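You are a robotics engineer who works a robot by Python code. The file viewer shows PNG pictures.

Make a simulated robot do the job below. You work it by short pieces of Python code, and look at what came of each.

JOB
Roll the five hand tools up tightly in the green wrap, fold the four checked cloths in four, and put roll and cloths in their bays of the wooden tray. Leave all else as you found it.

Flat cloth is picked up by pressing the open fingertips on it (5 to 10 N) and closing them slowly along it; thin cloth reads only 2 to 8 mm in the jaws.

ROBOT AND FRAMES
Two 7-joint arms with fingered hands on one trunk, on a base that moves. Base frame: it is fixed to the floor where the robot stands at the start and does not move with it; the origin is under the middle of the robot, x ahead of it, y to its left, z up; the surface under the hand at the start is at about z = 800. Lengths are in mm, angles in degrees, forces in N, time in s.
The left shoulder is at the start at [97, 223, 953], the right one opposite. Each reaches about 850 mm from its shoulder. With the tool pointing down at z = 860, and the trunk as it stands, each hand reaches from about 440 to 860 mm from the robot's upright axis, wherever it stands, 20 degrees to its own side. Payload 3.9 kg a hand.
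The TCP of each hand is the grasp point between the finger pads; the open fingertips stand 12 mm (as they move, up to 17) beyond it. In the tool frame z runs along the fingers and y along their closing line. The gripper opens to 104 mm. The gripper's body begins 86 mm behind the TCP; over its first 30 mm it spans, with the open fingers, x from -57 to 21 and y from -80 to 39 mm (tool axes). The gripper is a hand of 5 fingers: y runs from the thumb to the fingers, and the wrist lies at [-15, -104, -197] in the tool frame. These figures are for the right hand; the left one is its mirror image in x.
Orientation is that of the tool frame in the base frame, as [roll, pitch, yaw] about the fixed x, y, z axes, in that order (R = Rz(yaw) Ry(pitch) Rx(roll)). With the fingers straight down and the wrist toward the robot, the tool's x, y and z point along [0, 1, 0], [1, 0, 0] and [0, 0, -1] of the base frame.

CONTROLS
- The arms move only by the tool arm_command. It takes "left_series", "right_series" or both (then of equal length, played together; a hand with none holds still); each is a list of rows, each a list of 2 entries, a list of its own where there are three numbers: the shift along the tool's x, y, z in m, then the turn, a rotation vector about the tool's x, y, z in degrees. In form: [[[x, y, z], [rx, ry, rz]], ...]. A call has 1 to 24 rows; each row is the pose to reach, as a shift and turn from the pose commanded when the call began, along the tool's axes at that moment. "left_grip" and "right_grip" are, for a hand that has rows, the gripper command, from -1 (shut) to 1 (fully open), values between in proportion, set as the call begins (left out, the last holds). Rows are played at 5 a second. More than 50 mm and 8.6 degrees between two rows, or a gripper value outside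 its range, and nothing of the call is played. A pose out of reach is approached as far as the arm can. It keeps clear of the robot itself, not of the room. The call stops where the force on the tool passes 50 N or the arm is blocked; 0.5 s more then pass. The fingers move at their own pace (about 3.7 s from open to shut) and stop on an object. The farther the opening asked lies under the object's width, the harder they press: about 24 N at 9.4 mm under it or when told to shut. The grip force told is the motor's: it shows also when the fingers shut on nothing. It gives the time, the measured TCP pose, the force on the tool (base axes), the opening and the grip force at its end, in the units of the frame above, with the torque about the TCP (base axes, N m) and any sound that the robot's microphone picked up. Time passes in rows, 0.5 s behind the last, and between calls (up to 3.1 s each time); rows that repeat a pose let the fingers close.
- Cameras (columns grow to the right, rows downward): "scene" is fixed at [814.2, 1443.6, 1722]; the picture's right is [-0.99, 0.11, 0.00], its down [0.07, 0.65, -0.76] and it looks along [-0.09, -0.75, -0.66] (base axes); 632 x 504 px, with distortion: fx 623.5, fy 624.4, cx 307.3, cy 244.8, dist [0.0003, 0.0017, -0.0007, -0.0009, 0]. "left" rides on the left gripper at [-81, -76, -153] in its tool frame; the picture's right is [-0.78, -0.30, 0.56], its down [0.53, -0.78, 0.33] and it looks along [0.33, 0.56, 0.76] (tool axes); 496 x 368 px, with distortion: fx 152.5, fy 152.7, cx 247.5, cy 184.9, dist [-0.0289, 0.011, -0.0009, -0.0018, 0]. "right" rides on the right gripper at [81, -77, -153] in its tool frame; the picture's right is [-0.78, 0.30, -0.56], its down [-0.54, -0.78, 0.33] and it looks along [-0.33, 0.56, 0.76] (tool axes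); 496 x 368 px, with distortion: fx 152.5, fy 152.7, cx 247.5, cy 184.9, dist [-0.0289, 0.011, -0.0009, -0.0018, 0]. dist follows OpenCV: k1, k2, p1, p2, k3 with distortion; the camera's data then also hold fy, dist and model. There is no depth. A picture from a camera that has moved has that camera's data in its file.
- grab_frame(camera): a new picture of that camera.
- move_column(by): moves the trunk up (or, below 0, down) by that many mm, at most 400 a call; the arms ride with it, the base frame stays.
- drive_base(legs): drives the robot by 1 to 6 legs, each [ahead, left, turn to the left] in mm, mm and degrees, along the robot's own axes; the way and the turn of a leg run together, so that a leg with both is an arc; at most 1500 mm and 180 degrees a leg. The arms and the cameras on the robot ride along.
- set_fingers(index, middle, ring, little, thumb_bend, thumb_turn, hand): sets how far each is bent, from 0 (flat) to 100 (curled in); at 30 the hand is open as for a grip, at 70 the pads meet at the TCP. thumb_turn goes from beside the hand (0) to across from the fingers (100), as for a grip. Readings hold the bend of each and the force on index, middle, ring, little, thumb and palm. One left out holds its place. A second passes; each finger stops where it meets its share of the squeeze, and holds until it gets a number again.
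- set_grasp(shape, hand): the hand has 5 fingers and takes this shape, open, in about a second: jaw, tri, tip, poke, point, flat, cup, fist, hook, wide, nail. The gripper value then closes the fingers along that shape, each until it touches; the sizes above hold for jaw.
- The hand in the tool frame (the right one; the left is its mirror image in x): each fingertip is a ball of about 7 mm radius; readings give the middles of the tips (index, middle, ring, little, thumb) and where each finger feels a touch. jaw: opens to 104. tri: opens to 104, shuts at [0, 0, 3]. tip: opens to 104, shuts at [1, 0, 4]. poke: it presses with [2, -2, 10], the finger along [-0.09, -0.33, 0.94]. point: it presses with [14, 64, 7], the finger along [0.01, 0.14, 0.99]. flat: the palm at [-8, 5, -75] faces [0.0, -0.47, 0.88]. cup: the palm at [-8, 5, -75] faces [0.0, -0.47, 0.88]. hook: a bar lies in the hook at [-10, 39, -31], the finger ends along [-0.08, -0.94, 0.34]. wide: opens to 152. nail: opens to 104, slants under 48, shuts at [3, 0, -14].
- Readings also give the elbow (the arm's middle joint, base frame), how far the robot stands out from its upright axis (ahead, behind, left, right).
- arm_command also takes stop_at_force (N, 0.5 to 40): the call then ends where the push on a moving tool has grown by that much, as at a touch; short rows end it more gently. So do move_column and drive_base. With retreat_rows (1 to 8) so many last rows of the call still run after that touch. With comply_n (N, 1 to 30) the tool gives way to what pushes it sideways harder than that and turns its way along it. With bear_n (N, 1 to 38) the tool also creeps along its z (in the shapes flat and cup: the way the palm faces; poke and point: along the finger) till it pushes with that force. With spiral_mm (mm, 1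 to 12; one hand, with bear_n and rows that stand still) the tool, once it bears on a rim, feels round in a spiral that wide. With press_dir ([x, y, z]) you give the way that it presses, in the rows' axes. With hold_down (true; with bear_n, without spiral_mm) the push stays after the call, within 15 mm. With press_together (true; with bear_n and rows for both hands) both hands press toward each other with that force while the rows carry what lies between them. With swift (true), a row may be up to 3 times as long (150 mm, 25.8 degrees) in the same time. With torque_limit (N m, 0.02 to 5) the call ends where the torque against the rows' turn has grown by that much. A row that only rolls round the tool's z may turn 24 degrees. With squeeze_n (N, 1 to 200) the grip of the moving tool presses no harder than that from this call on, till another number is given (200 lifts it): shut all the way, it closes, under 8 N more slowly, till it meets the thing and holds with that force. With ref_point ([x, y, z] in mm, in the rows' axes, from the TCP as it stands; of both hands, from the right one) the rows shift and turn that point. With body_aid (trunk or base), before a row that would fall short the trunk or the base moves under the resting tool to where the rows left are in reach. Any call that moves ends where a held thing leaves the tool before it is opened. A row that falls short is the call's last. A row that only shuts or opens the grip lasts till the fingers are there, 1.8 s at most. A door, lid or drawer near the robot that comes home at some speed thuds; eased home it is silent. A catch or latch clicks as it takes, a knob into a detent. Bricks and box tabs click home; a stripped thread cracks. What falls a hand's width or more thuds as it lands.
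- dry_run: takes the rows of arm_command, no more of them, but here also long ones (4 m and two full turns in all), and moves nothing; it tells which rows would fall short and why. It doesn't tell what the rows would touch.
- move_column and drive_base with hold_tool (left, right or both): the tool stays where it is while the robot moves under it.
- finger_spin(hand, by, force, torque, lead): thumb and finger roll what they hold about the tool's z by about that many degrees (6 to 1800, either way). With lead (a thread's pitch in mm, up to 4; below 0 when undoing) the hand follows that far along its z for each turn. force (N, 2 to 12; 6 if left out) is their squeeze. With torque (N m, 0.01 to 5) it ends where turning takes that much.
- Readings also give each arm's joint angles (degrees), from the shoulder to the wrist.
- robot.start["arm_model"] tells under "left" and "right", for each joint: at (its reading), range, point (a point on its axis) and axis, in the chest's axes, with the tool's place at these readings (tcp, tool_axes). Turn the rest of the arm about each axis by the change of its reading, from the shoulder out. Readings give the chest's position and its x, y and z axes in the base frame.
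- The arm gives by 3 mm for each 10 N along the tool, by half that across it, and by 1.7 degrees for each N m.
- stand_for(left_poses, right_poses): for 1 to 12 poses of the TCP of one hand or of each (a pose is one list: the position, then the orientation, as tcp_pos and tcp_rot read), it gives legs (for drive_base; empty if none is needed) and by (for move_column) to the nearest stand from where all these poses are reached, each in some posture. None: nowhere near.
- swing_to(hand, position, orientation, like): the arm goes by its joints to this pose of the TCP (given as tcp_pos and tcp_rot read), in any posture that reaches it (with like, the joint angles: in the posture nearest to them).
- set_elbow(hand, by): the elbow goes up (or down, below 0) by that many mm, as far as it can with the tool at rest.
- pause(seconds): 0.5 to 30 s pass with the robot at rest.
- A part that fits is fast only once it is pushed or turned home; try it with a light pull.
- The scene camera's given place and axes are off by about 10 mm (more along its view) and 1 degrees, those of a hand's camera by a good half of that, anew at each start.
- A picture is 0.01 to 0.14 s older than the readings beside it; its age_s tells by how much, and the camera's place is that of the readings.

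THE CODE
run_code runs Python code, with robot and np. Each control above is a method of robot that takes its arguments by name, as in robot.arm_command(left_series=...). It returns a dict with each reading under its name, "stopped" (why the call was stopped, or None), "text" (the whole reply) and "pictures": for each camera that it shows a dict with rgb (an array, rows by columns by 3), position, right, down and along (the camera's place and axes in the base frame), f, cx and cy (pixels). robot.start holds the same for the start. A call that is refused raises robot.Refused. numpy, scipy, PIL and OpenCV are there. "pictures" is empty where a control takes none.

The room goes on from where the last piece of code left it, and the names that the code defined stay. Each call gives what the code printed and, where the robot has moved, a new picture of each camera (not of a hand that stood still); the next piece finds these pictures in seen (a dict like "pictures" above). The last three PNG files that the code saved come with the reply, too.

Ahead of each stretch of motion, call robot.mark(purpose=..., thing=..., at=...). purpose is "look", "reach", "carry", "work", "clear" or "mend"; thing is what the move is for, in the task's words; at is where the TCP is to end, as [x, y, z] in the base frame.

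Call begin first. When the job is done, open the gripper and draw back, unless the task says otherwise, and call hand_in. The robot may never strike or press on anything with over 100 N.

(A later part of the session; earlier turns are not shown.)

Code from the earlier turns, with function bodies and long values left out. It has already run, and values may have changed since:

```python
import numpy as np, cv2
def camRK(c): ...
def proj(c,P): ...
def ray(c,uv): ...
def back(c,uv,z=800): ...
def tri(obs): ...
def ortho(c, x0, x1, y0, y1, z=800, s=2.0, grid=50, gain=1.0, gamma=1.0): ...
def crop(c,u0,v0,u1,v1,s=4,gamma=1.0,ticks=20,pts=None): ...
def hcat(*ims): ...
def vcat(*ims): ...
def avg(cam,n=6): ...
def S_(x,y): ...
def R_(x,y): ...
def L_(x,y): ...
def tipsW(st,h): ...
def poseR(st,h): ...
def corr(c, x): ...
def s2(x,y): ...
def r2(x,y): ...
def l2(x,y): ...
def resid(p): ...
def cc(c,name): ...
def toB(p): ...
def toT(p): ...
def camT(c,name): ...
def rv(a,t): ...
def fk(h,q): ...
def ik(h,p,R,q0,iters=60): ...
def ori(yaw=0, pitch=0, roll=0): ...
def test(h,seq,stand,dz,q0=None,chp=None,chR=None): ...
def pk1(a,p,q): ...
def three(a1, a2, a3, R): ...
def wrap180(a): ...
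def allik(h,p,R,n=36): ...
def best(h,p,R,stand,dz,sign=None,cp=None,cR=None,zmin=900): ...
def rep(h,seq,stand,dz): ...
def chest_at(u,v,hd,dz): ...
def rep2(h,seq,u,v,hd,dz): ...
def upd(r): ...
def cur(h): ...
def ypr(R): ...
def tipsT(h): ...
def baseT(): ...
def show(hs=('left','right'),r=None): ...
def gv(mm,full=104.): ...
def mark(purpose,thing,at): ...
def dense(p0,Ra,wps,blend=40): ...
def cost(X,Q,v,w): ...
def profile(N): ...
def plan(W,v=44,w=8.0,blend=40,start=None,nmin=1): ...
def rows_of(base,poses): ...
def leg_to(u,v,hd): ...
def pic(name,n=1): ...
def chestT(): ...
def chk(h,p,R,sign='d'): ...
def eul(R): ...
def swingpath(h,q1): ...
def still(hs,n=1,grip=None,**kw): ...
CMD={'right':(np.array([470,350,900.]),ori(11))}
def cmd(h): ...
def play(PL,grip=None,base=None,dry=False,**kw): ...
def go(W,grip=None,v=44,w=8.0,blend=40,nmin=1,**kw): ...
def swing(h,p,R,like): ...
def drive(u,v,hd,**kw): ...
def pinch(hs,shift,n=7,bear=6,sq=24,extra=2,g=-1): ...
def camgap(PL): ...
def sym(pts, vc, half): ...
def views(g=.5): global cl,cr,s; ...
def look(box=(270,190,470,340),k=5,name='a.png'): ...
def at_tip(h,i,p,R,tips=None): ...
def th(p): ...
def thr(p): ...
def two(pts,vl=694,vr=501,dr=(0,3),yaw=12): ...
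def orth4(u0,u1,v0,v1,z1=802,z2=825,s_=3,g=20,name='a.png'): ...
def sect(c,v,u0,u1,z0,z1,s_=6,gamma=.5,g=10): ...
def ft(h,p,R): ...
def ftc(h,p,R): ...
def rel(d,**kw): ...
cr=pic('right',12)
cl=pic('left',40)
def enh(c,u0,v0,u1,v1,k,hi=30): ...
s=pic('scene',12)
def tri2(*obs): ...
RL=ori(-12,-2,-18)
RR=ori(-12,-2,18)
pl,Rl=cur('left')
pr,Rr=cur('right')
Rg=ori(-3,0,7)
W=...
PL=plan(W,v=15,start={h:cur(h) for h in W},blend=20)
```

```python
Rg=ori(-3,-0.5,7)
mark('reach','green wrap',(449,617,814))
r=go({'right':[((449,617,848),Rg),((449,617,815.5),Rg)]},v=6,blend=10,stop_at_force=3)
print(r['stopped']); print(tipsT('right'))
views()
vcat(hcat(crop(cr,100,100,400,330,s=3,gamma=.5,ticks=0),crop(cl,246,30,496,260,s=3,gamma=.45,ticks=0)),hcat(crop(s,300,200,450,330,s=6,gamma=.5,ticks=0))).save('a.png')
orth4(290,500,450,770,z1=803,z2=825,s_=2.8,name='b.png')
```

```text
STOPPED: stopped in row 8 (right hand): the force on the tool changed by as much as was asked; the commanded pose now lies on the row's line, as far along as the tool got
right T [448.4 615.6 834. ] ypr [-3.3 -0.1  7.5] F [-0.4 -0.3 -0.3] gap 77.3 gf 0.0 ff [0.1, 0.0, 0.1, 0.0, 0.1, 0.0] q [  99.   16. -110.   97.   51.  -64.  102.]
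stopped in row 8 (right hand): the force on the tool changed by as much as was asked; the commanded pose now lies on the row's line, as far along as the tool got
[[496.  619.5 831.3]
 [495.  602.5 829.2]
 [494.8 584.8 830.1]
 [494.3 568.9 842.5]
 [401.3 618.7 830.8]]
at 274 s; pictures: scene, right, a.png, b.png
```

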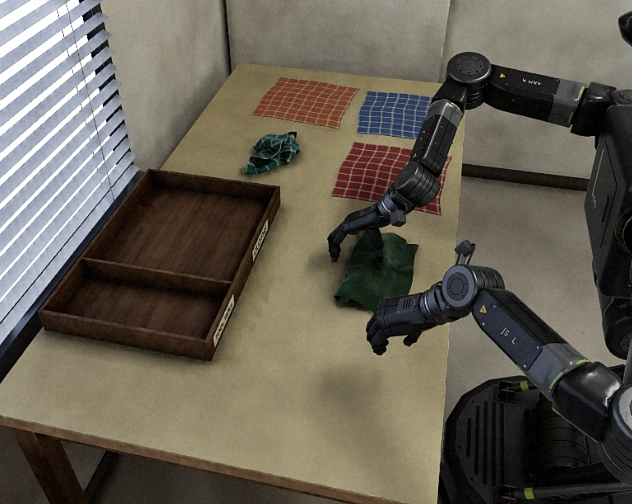

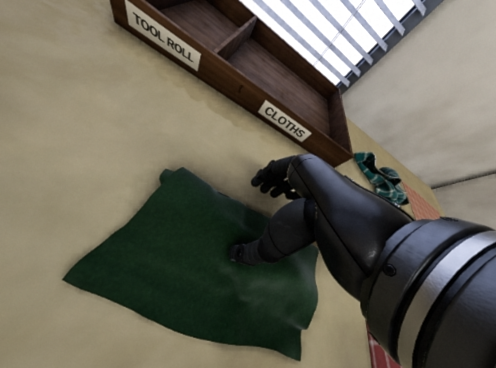

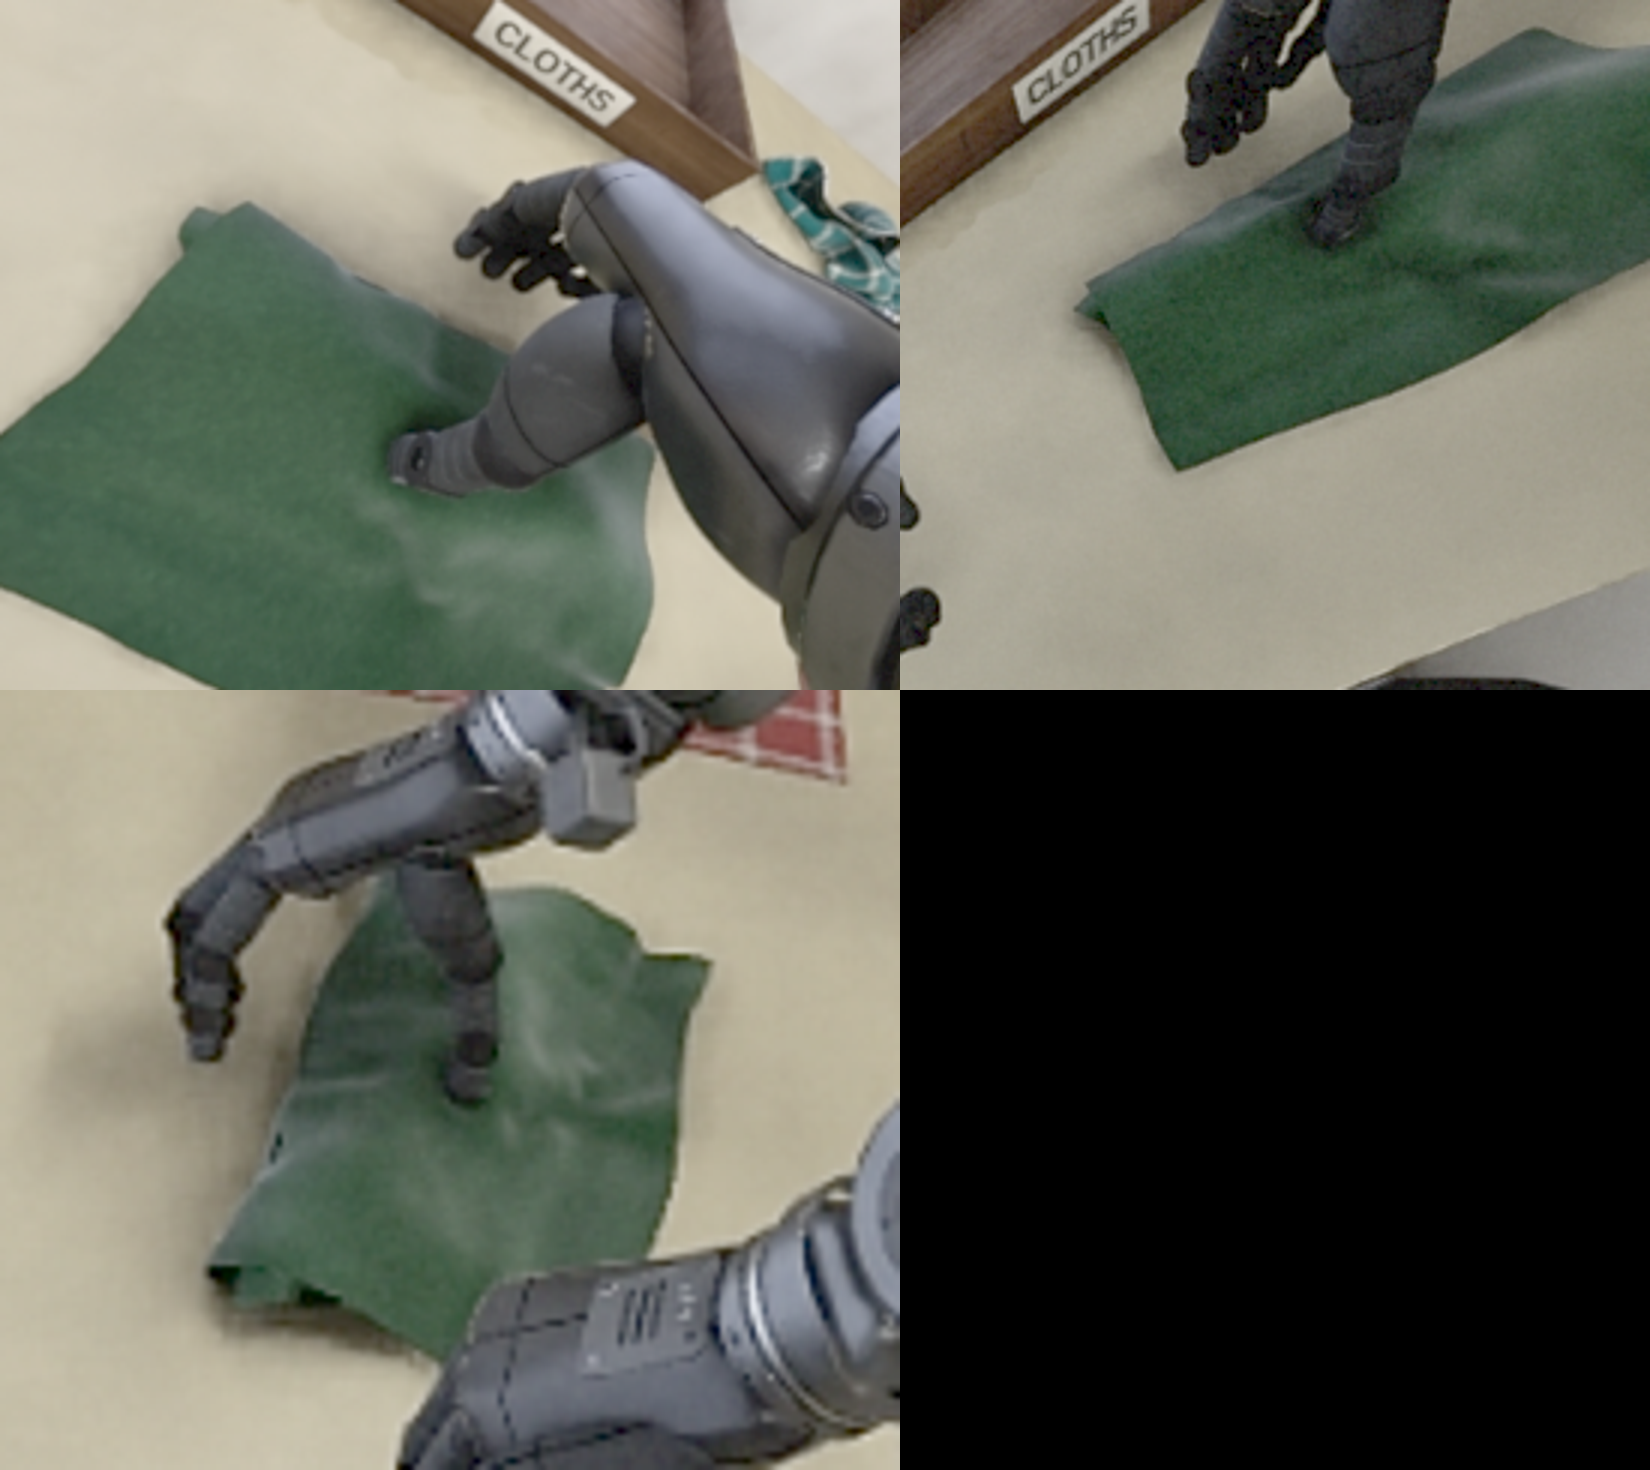

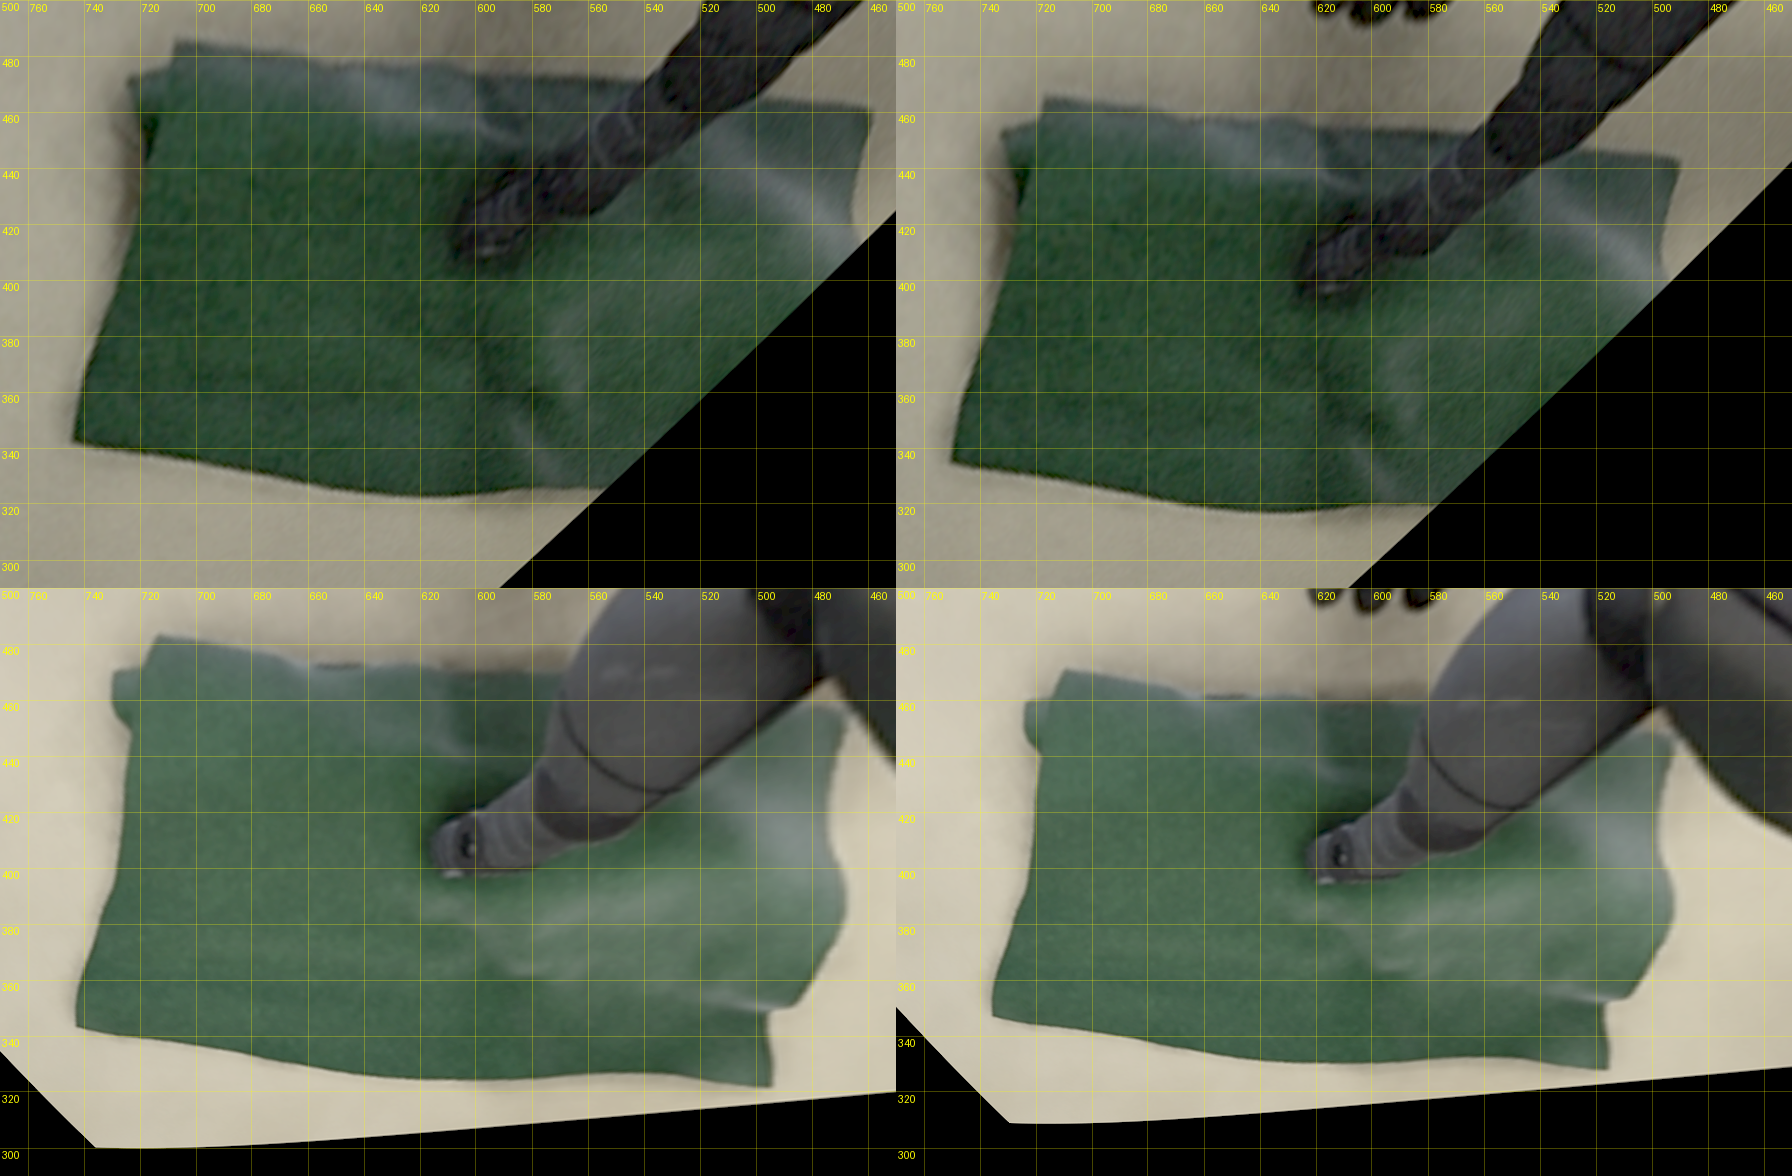

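```python
CMD.clear()
mark('reach','green wrap',(427,615,814))
p,R=cur('right')
r=go({'right':[(p+[-3,0,6],Rg),((427,615,838),Rg),((427,615,826),Rg)]},grip={'right':gv(92)},v=9,blend=10)
r=go({'right':[((427,615,817),Rg)]},v=5,stop_at_force=3)
print(r['stopped']); print(tipsT('right'))
views()
vcat(hcat(crop(cr,100,100,400,330,s=3,gamma=.5,ticks=0),crop(cl,246,30,496,260,s=3,gamma=.45,ticks=0)),hcat(crop(s,300,200,450,330,s=6,gamma=.5,ticks=0))).save('a.png')
```

```text
right T [427.3 615.3 826. ] ypr [-2.8 -0.7  7. ] F [-0.  -0.2 -0.3] gap 89.9 gf 0.0 ff [0.1, 0.0, 0.0, 0.1, 0.0, 0.0] q [  98.   17. -111.  101.   48.  -67.  105.]
right T [427.3 615.7 816.8] ypr [-2.7 -0.7  7. ] F [-0.1 -0.3  0.1] gap 89.9 gf 0.0 ff [0.0, 0.0, 0.0, 0.0, 0.0, 0.0] q [  97.   16. -111.  100.   47.  -66.  105.]
None
[[480.1 618.9 814.1]
 [479.7 603.1 812.6]
 [479.9 585.8 813.6]
 [477.3 568.6 829.5]
 [374.4 618.6 813. ]]
at 276 s; pictures: scene, right, a.png
```

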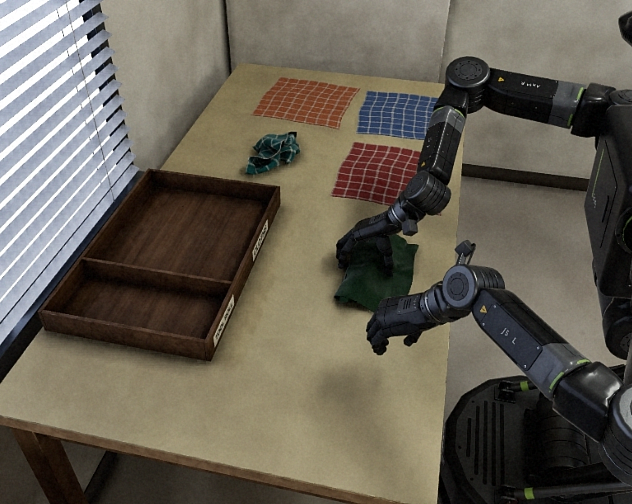

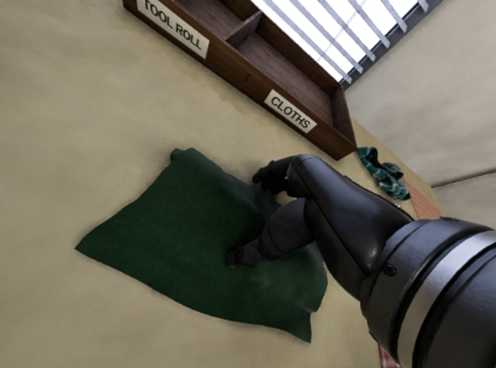

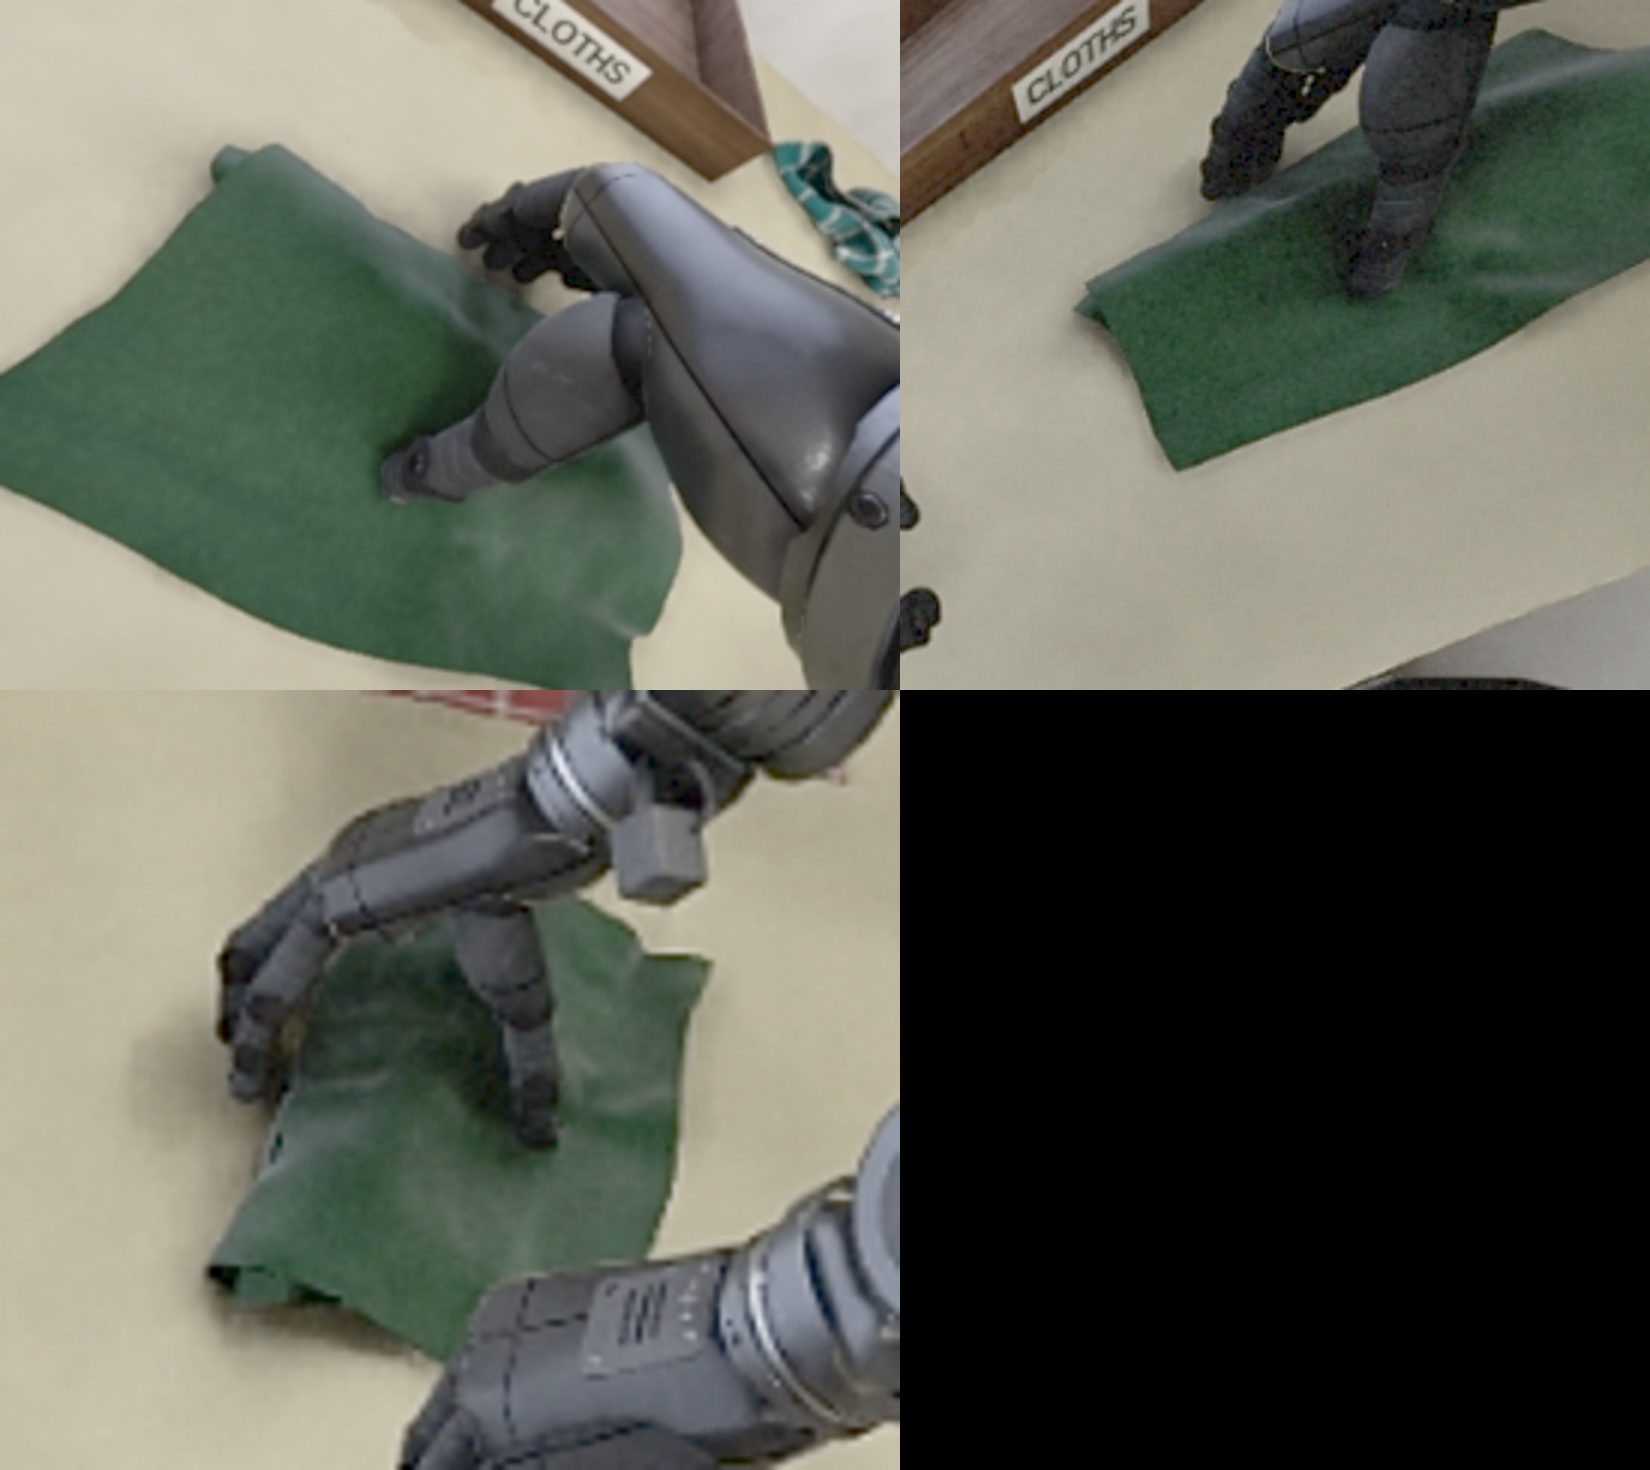

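```python
r=go({'right':[((427,615,814),Rg)]},v=5)
still(['right'],2,bear_n=4); CMD.clear()
mark('work','green wrap',(427,615,813))
still(['right'],15,grip={'right':-1},bear_n=4,squeeze_n=15); CMD.clear()
print(tipsT('right'))
views()
vcat(hcat(crop(cr,100,100,400,368,s=3,gamma=.5,ticks=0),crop(cl,246,10,496,260,s=3,gamma=.45,ticks=0)),hcat(crop(s,300,200,450,330,s=6,gamma=.5,ticks=0))).save('a.png')
orth4(290,500,450,770,z1=803,z2=825,s_=2.8,name='b.png')
```

```text
right T [427.3 615.3 813.4] ypr [-2.8 -0.6  7. ] F [-0.3 -0.2 -0.4] gap 89.9 gf 0.2 ff [0.0, 0.0, 0.0, 0.0, 0.0, 0.0] q [  97.   16. -111.  100.   46.  -66.  105.]
right T [427.4 615.5 812.5] ypr [-2.8 -1.   6.9] F [-0.6 -1.   2.9] gap 89.6 gf 0.1 ff [0.0, 3.0, 0.1, 0.0, 0.0, 0.0] q [  96.   16. -111.  100.   46.  -66.  106.]
right T [428.  614.8 813.3] ypr [-2.9 -0.6  6.7] F [ 0.3 -1.   4.4] gap 10.1 gf 14.9 ff [0.7, 4.2, 0.0, 0.0, 0.0, 0.0] q [  96.   16. -111.  100.   46.  -66.  105.]
[[437.6 621.  810.3]
 [429.5 604.7 808.9]
 [431.8 586.4 810.9]
 [459.6 570.  820.5]
 [409.5 617.1 811.7]]
at 285 s; pictures: scene, right, a.png, b.png
```

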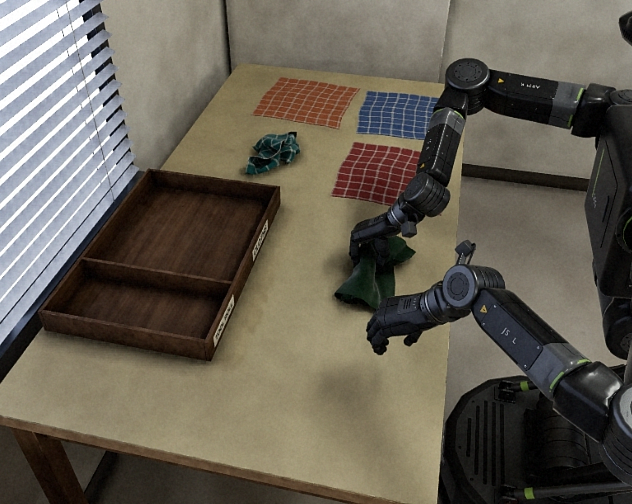

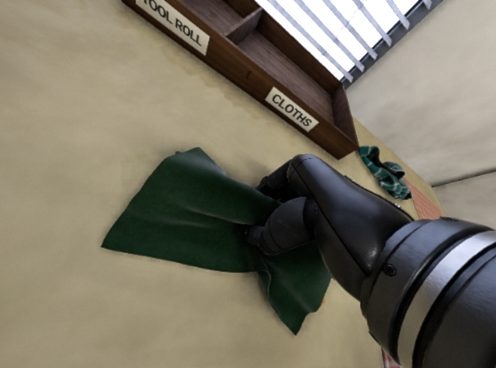

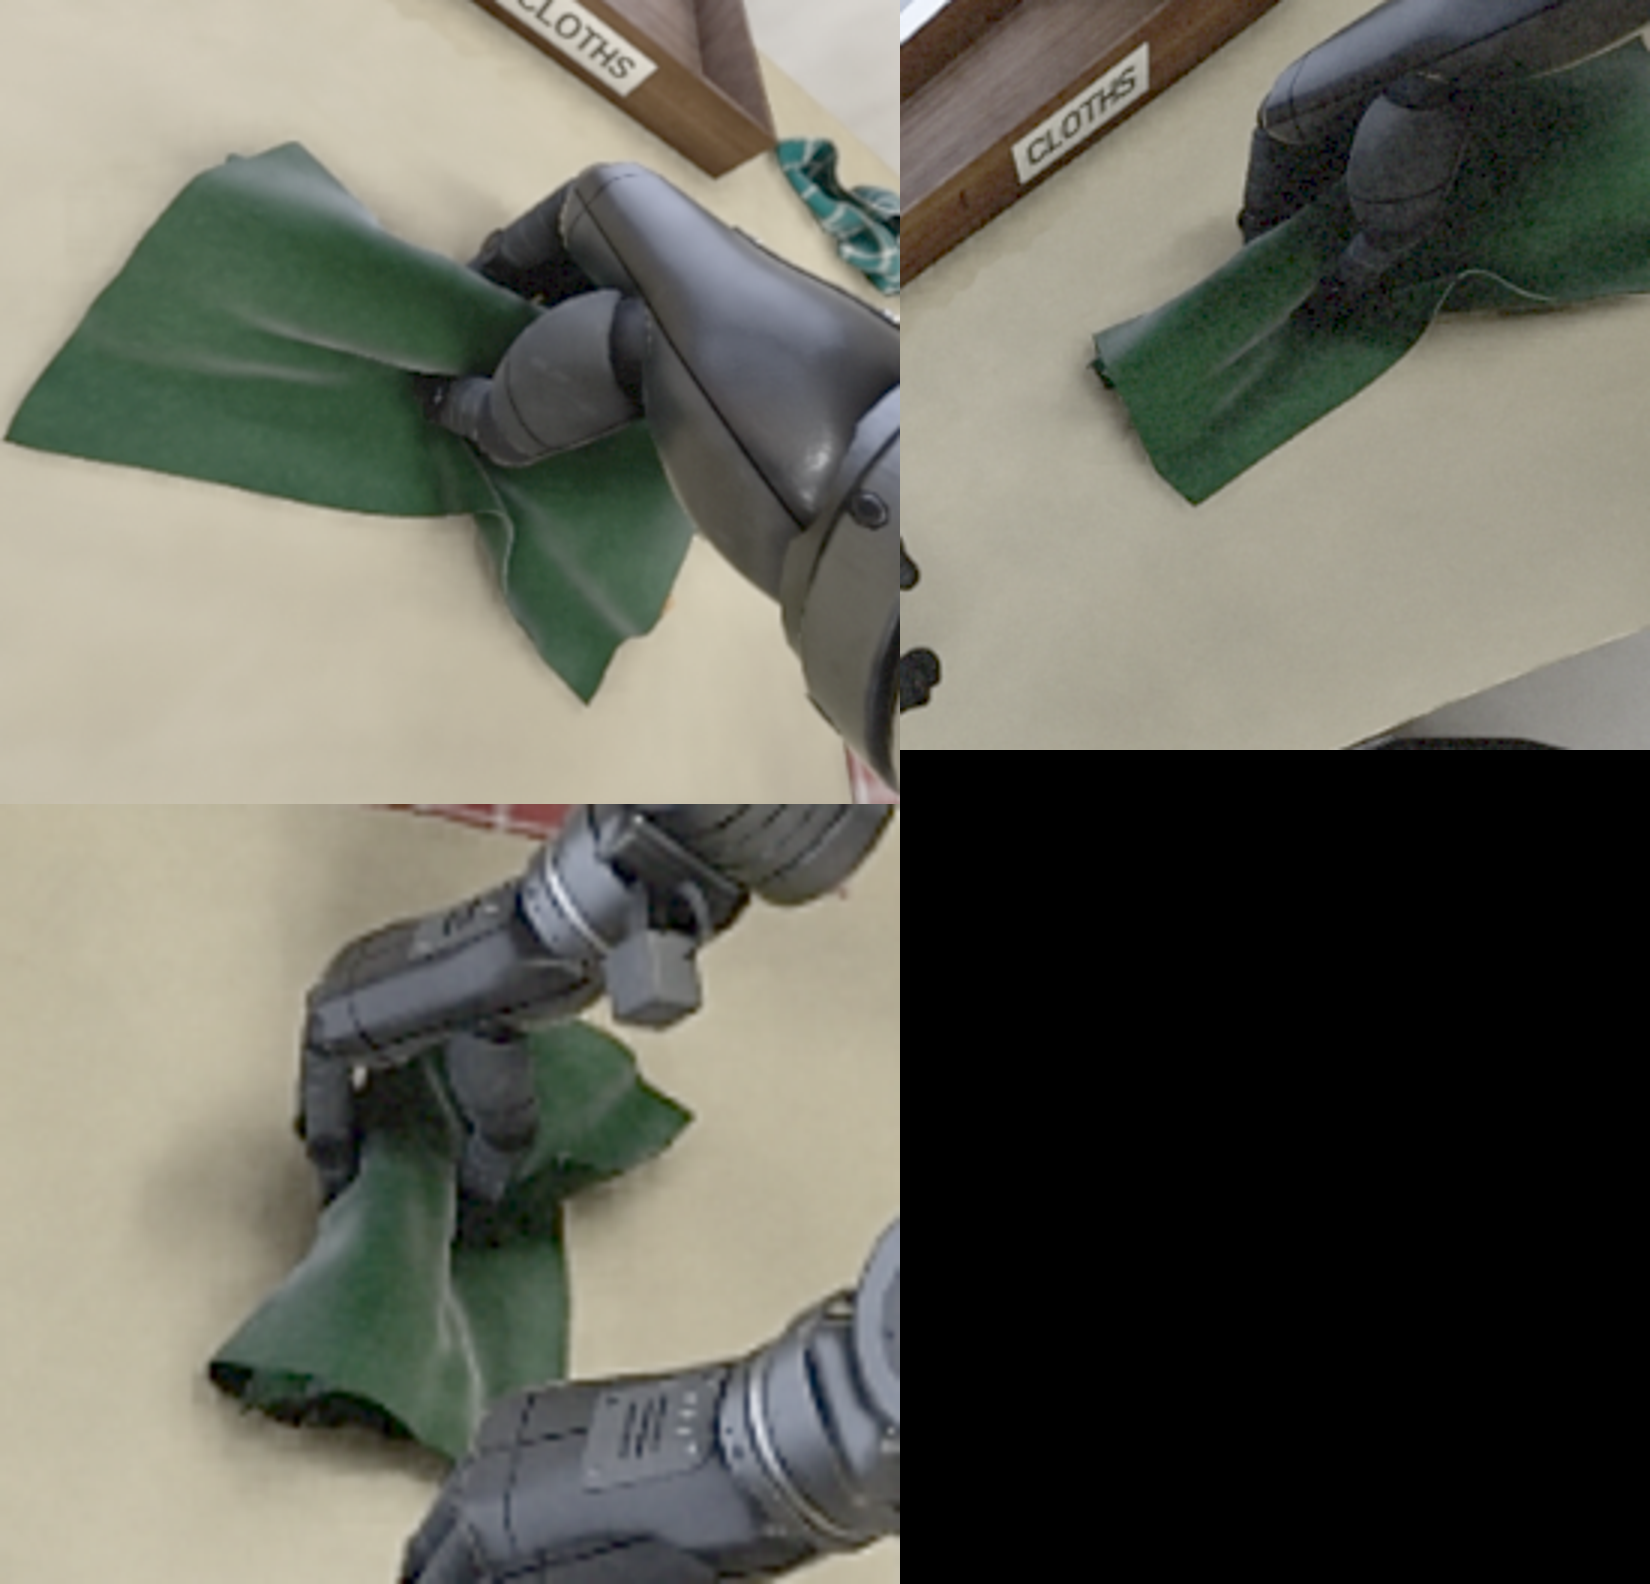

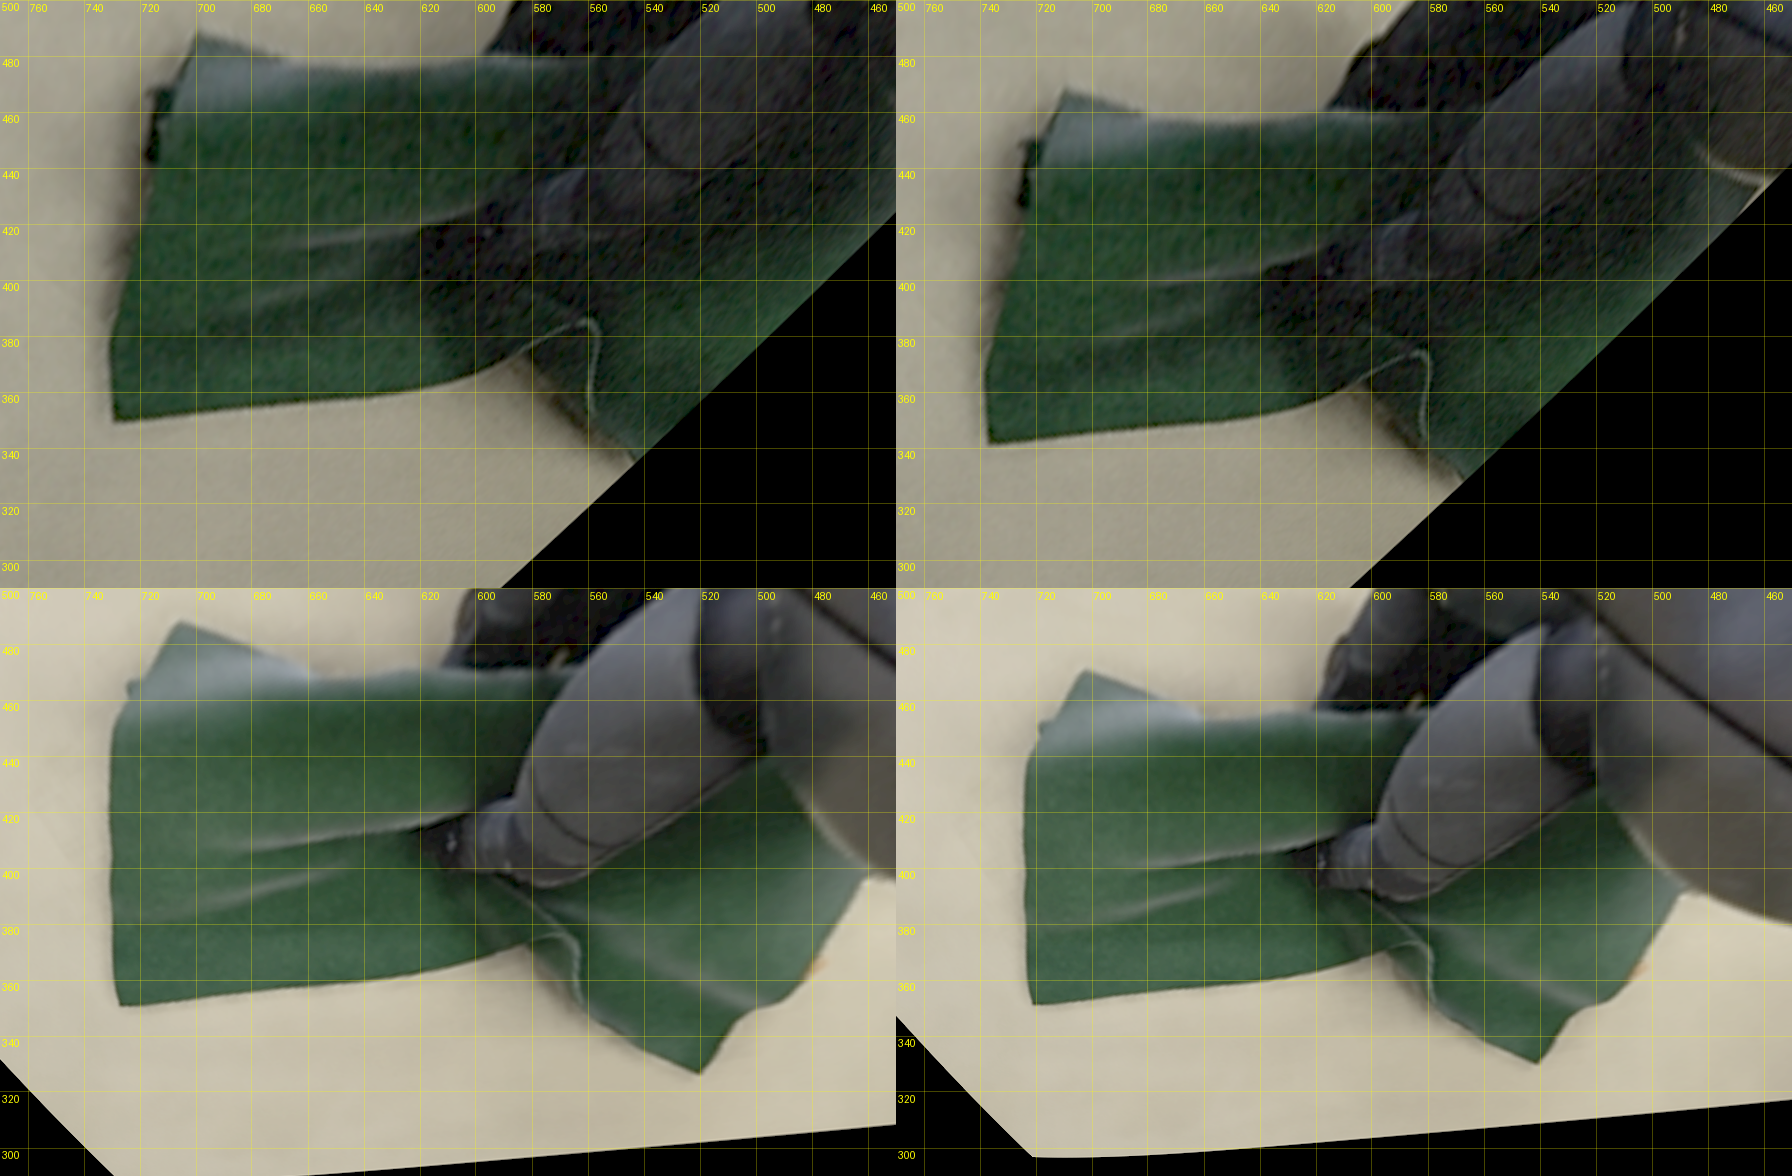

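```python
mark('mend','green wrap',(425,600,890))
still(['right'],12,grip={'right':gv(86)},bear_n=2,squeeze_n=200); CMD.clear()
p,R=cur('right')
r=go({'right':[(p+[0,0,50],R),((405,585,892),R)]},v=20,blend=15)
views()
vcat(hcat(crop(cr,100,100,400,368,s=3,gamma=.5,ticks=0),crop(cl,246,10,496,260,s=3,gamma=.45,ticks=0)),hcat(crop(s,300,200,450,330,s=6,gamma=.5,ticks=0))).save('a.png')
orth4(290,500,450,770,z1=803,z2=825,s_=2.8,name='b.png')
```

```text
right T [427.9 615.3 813. ] ypr [-2.7 -0.8  6.7] F [0.6 0.3 2.2] gap 85.4 gf 0.0 ff [0.0, 2.4, 0.0, 0.0, 0.0, 0.1] q [  96.   16. -111.  100.   46.  -67.  105.]
right T [404.3 584.8 891.5] ypr [-2.8 -0.5  6.7] F [-0.2 -0.3 -0.3] gap 85.0 gf 0.1 ff [0.0, 0.1, 0.0, 0.0, 0.0, 0.0] q [ 105.   24. -106.  111.   54.  -72.  102.]
at 290 s; pictures: scene, right, a.png, b.png
```

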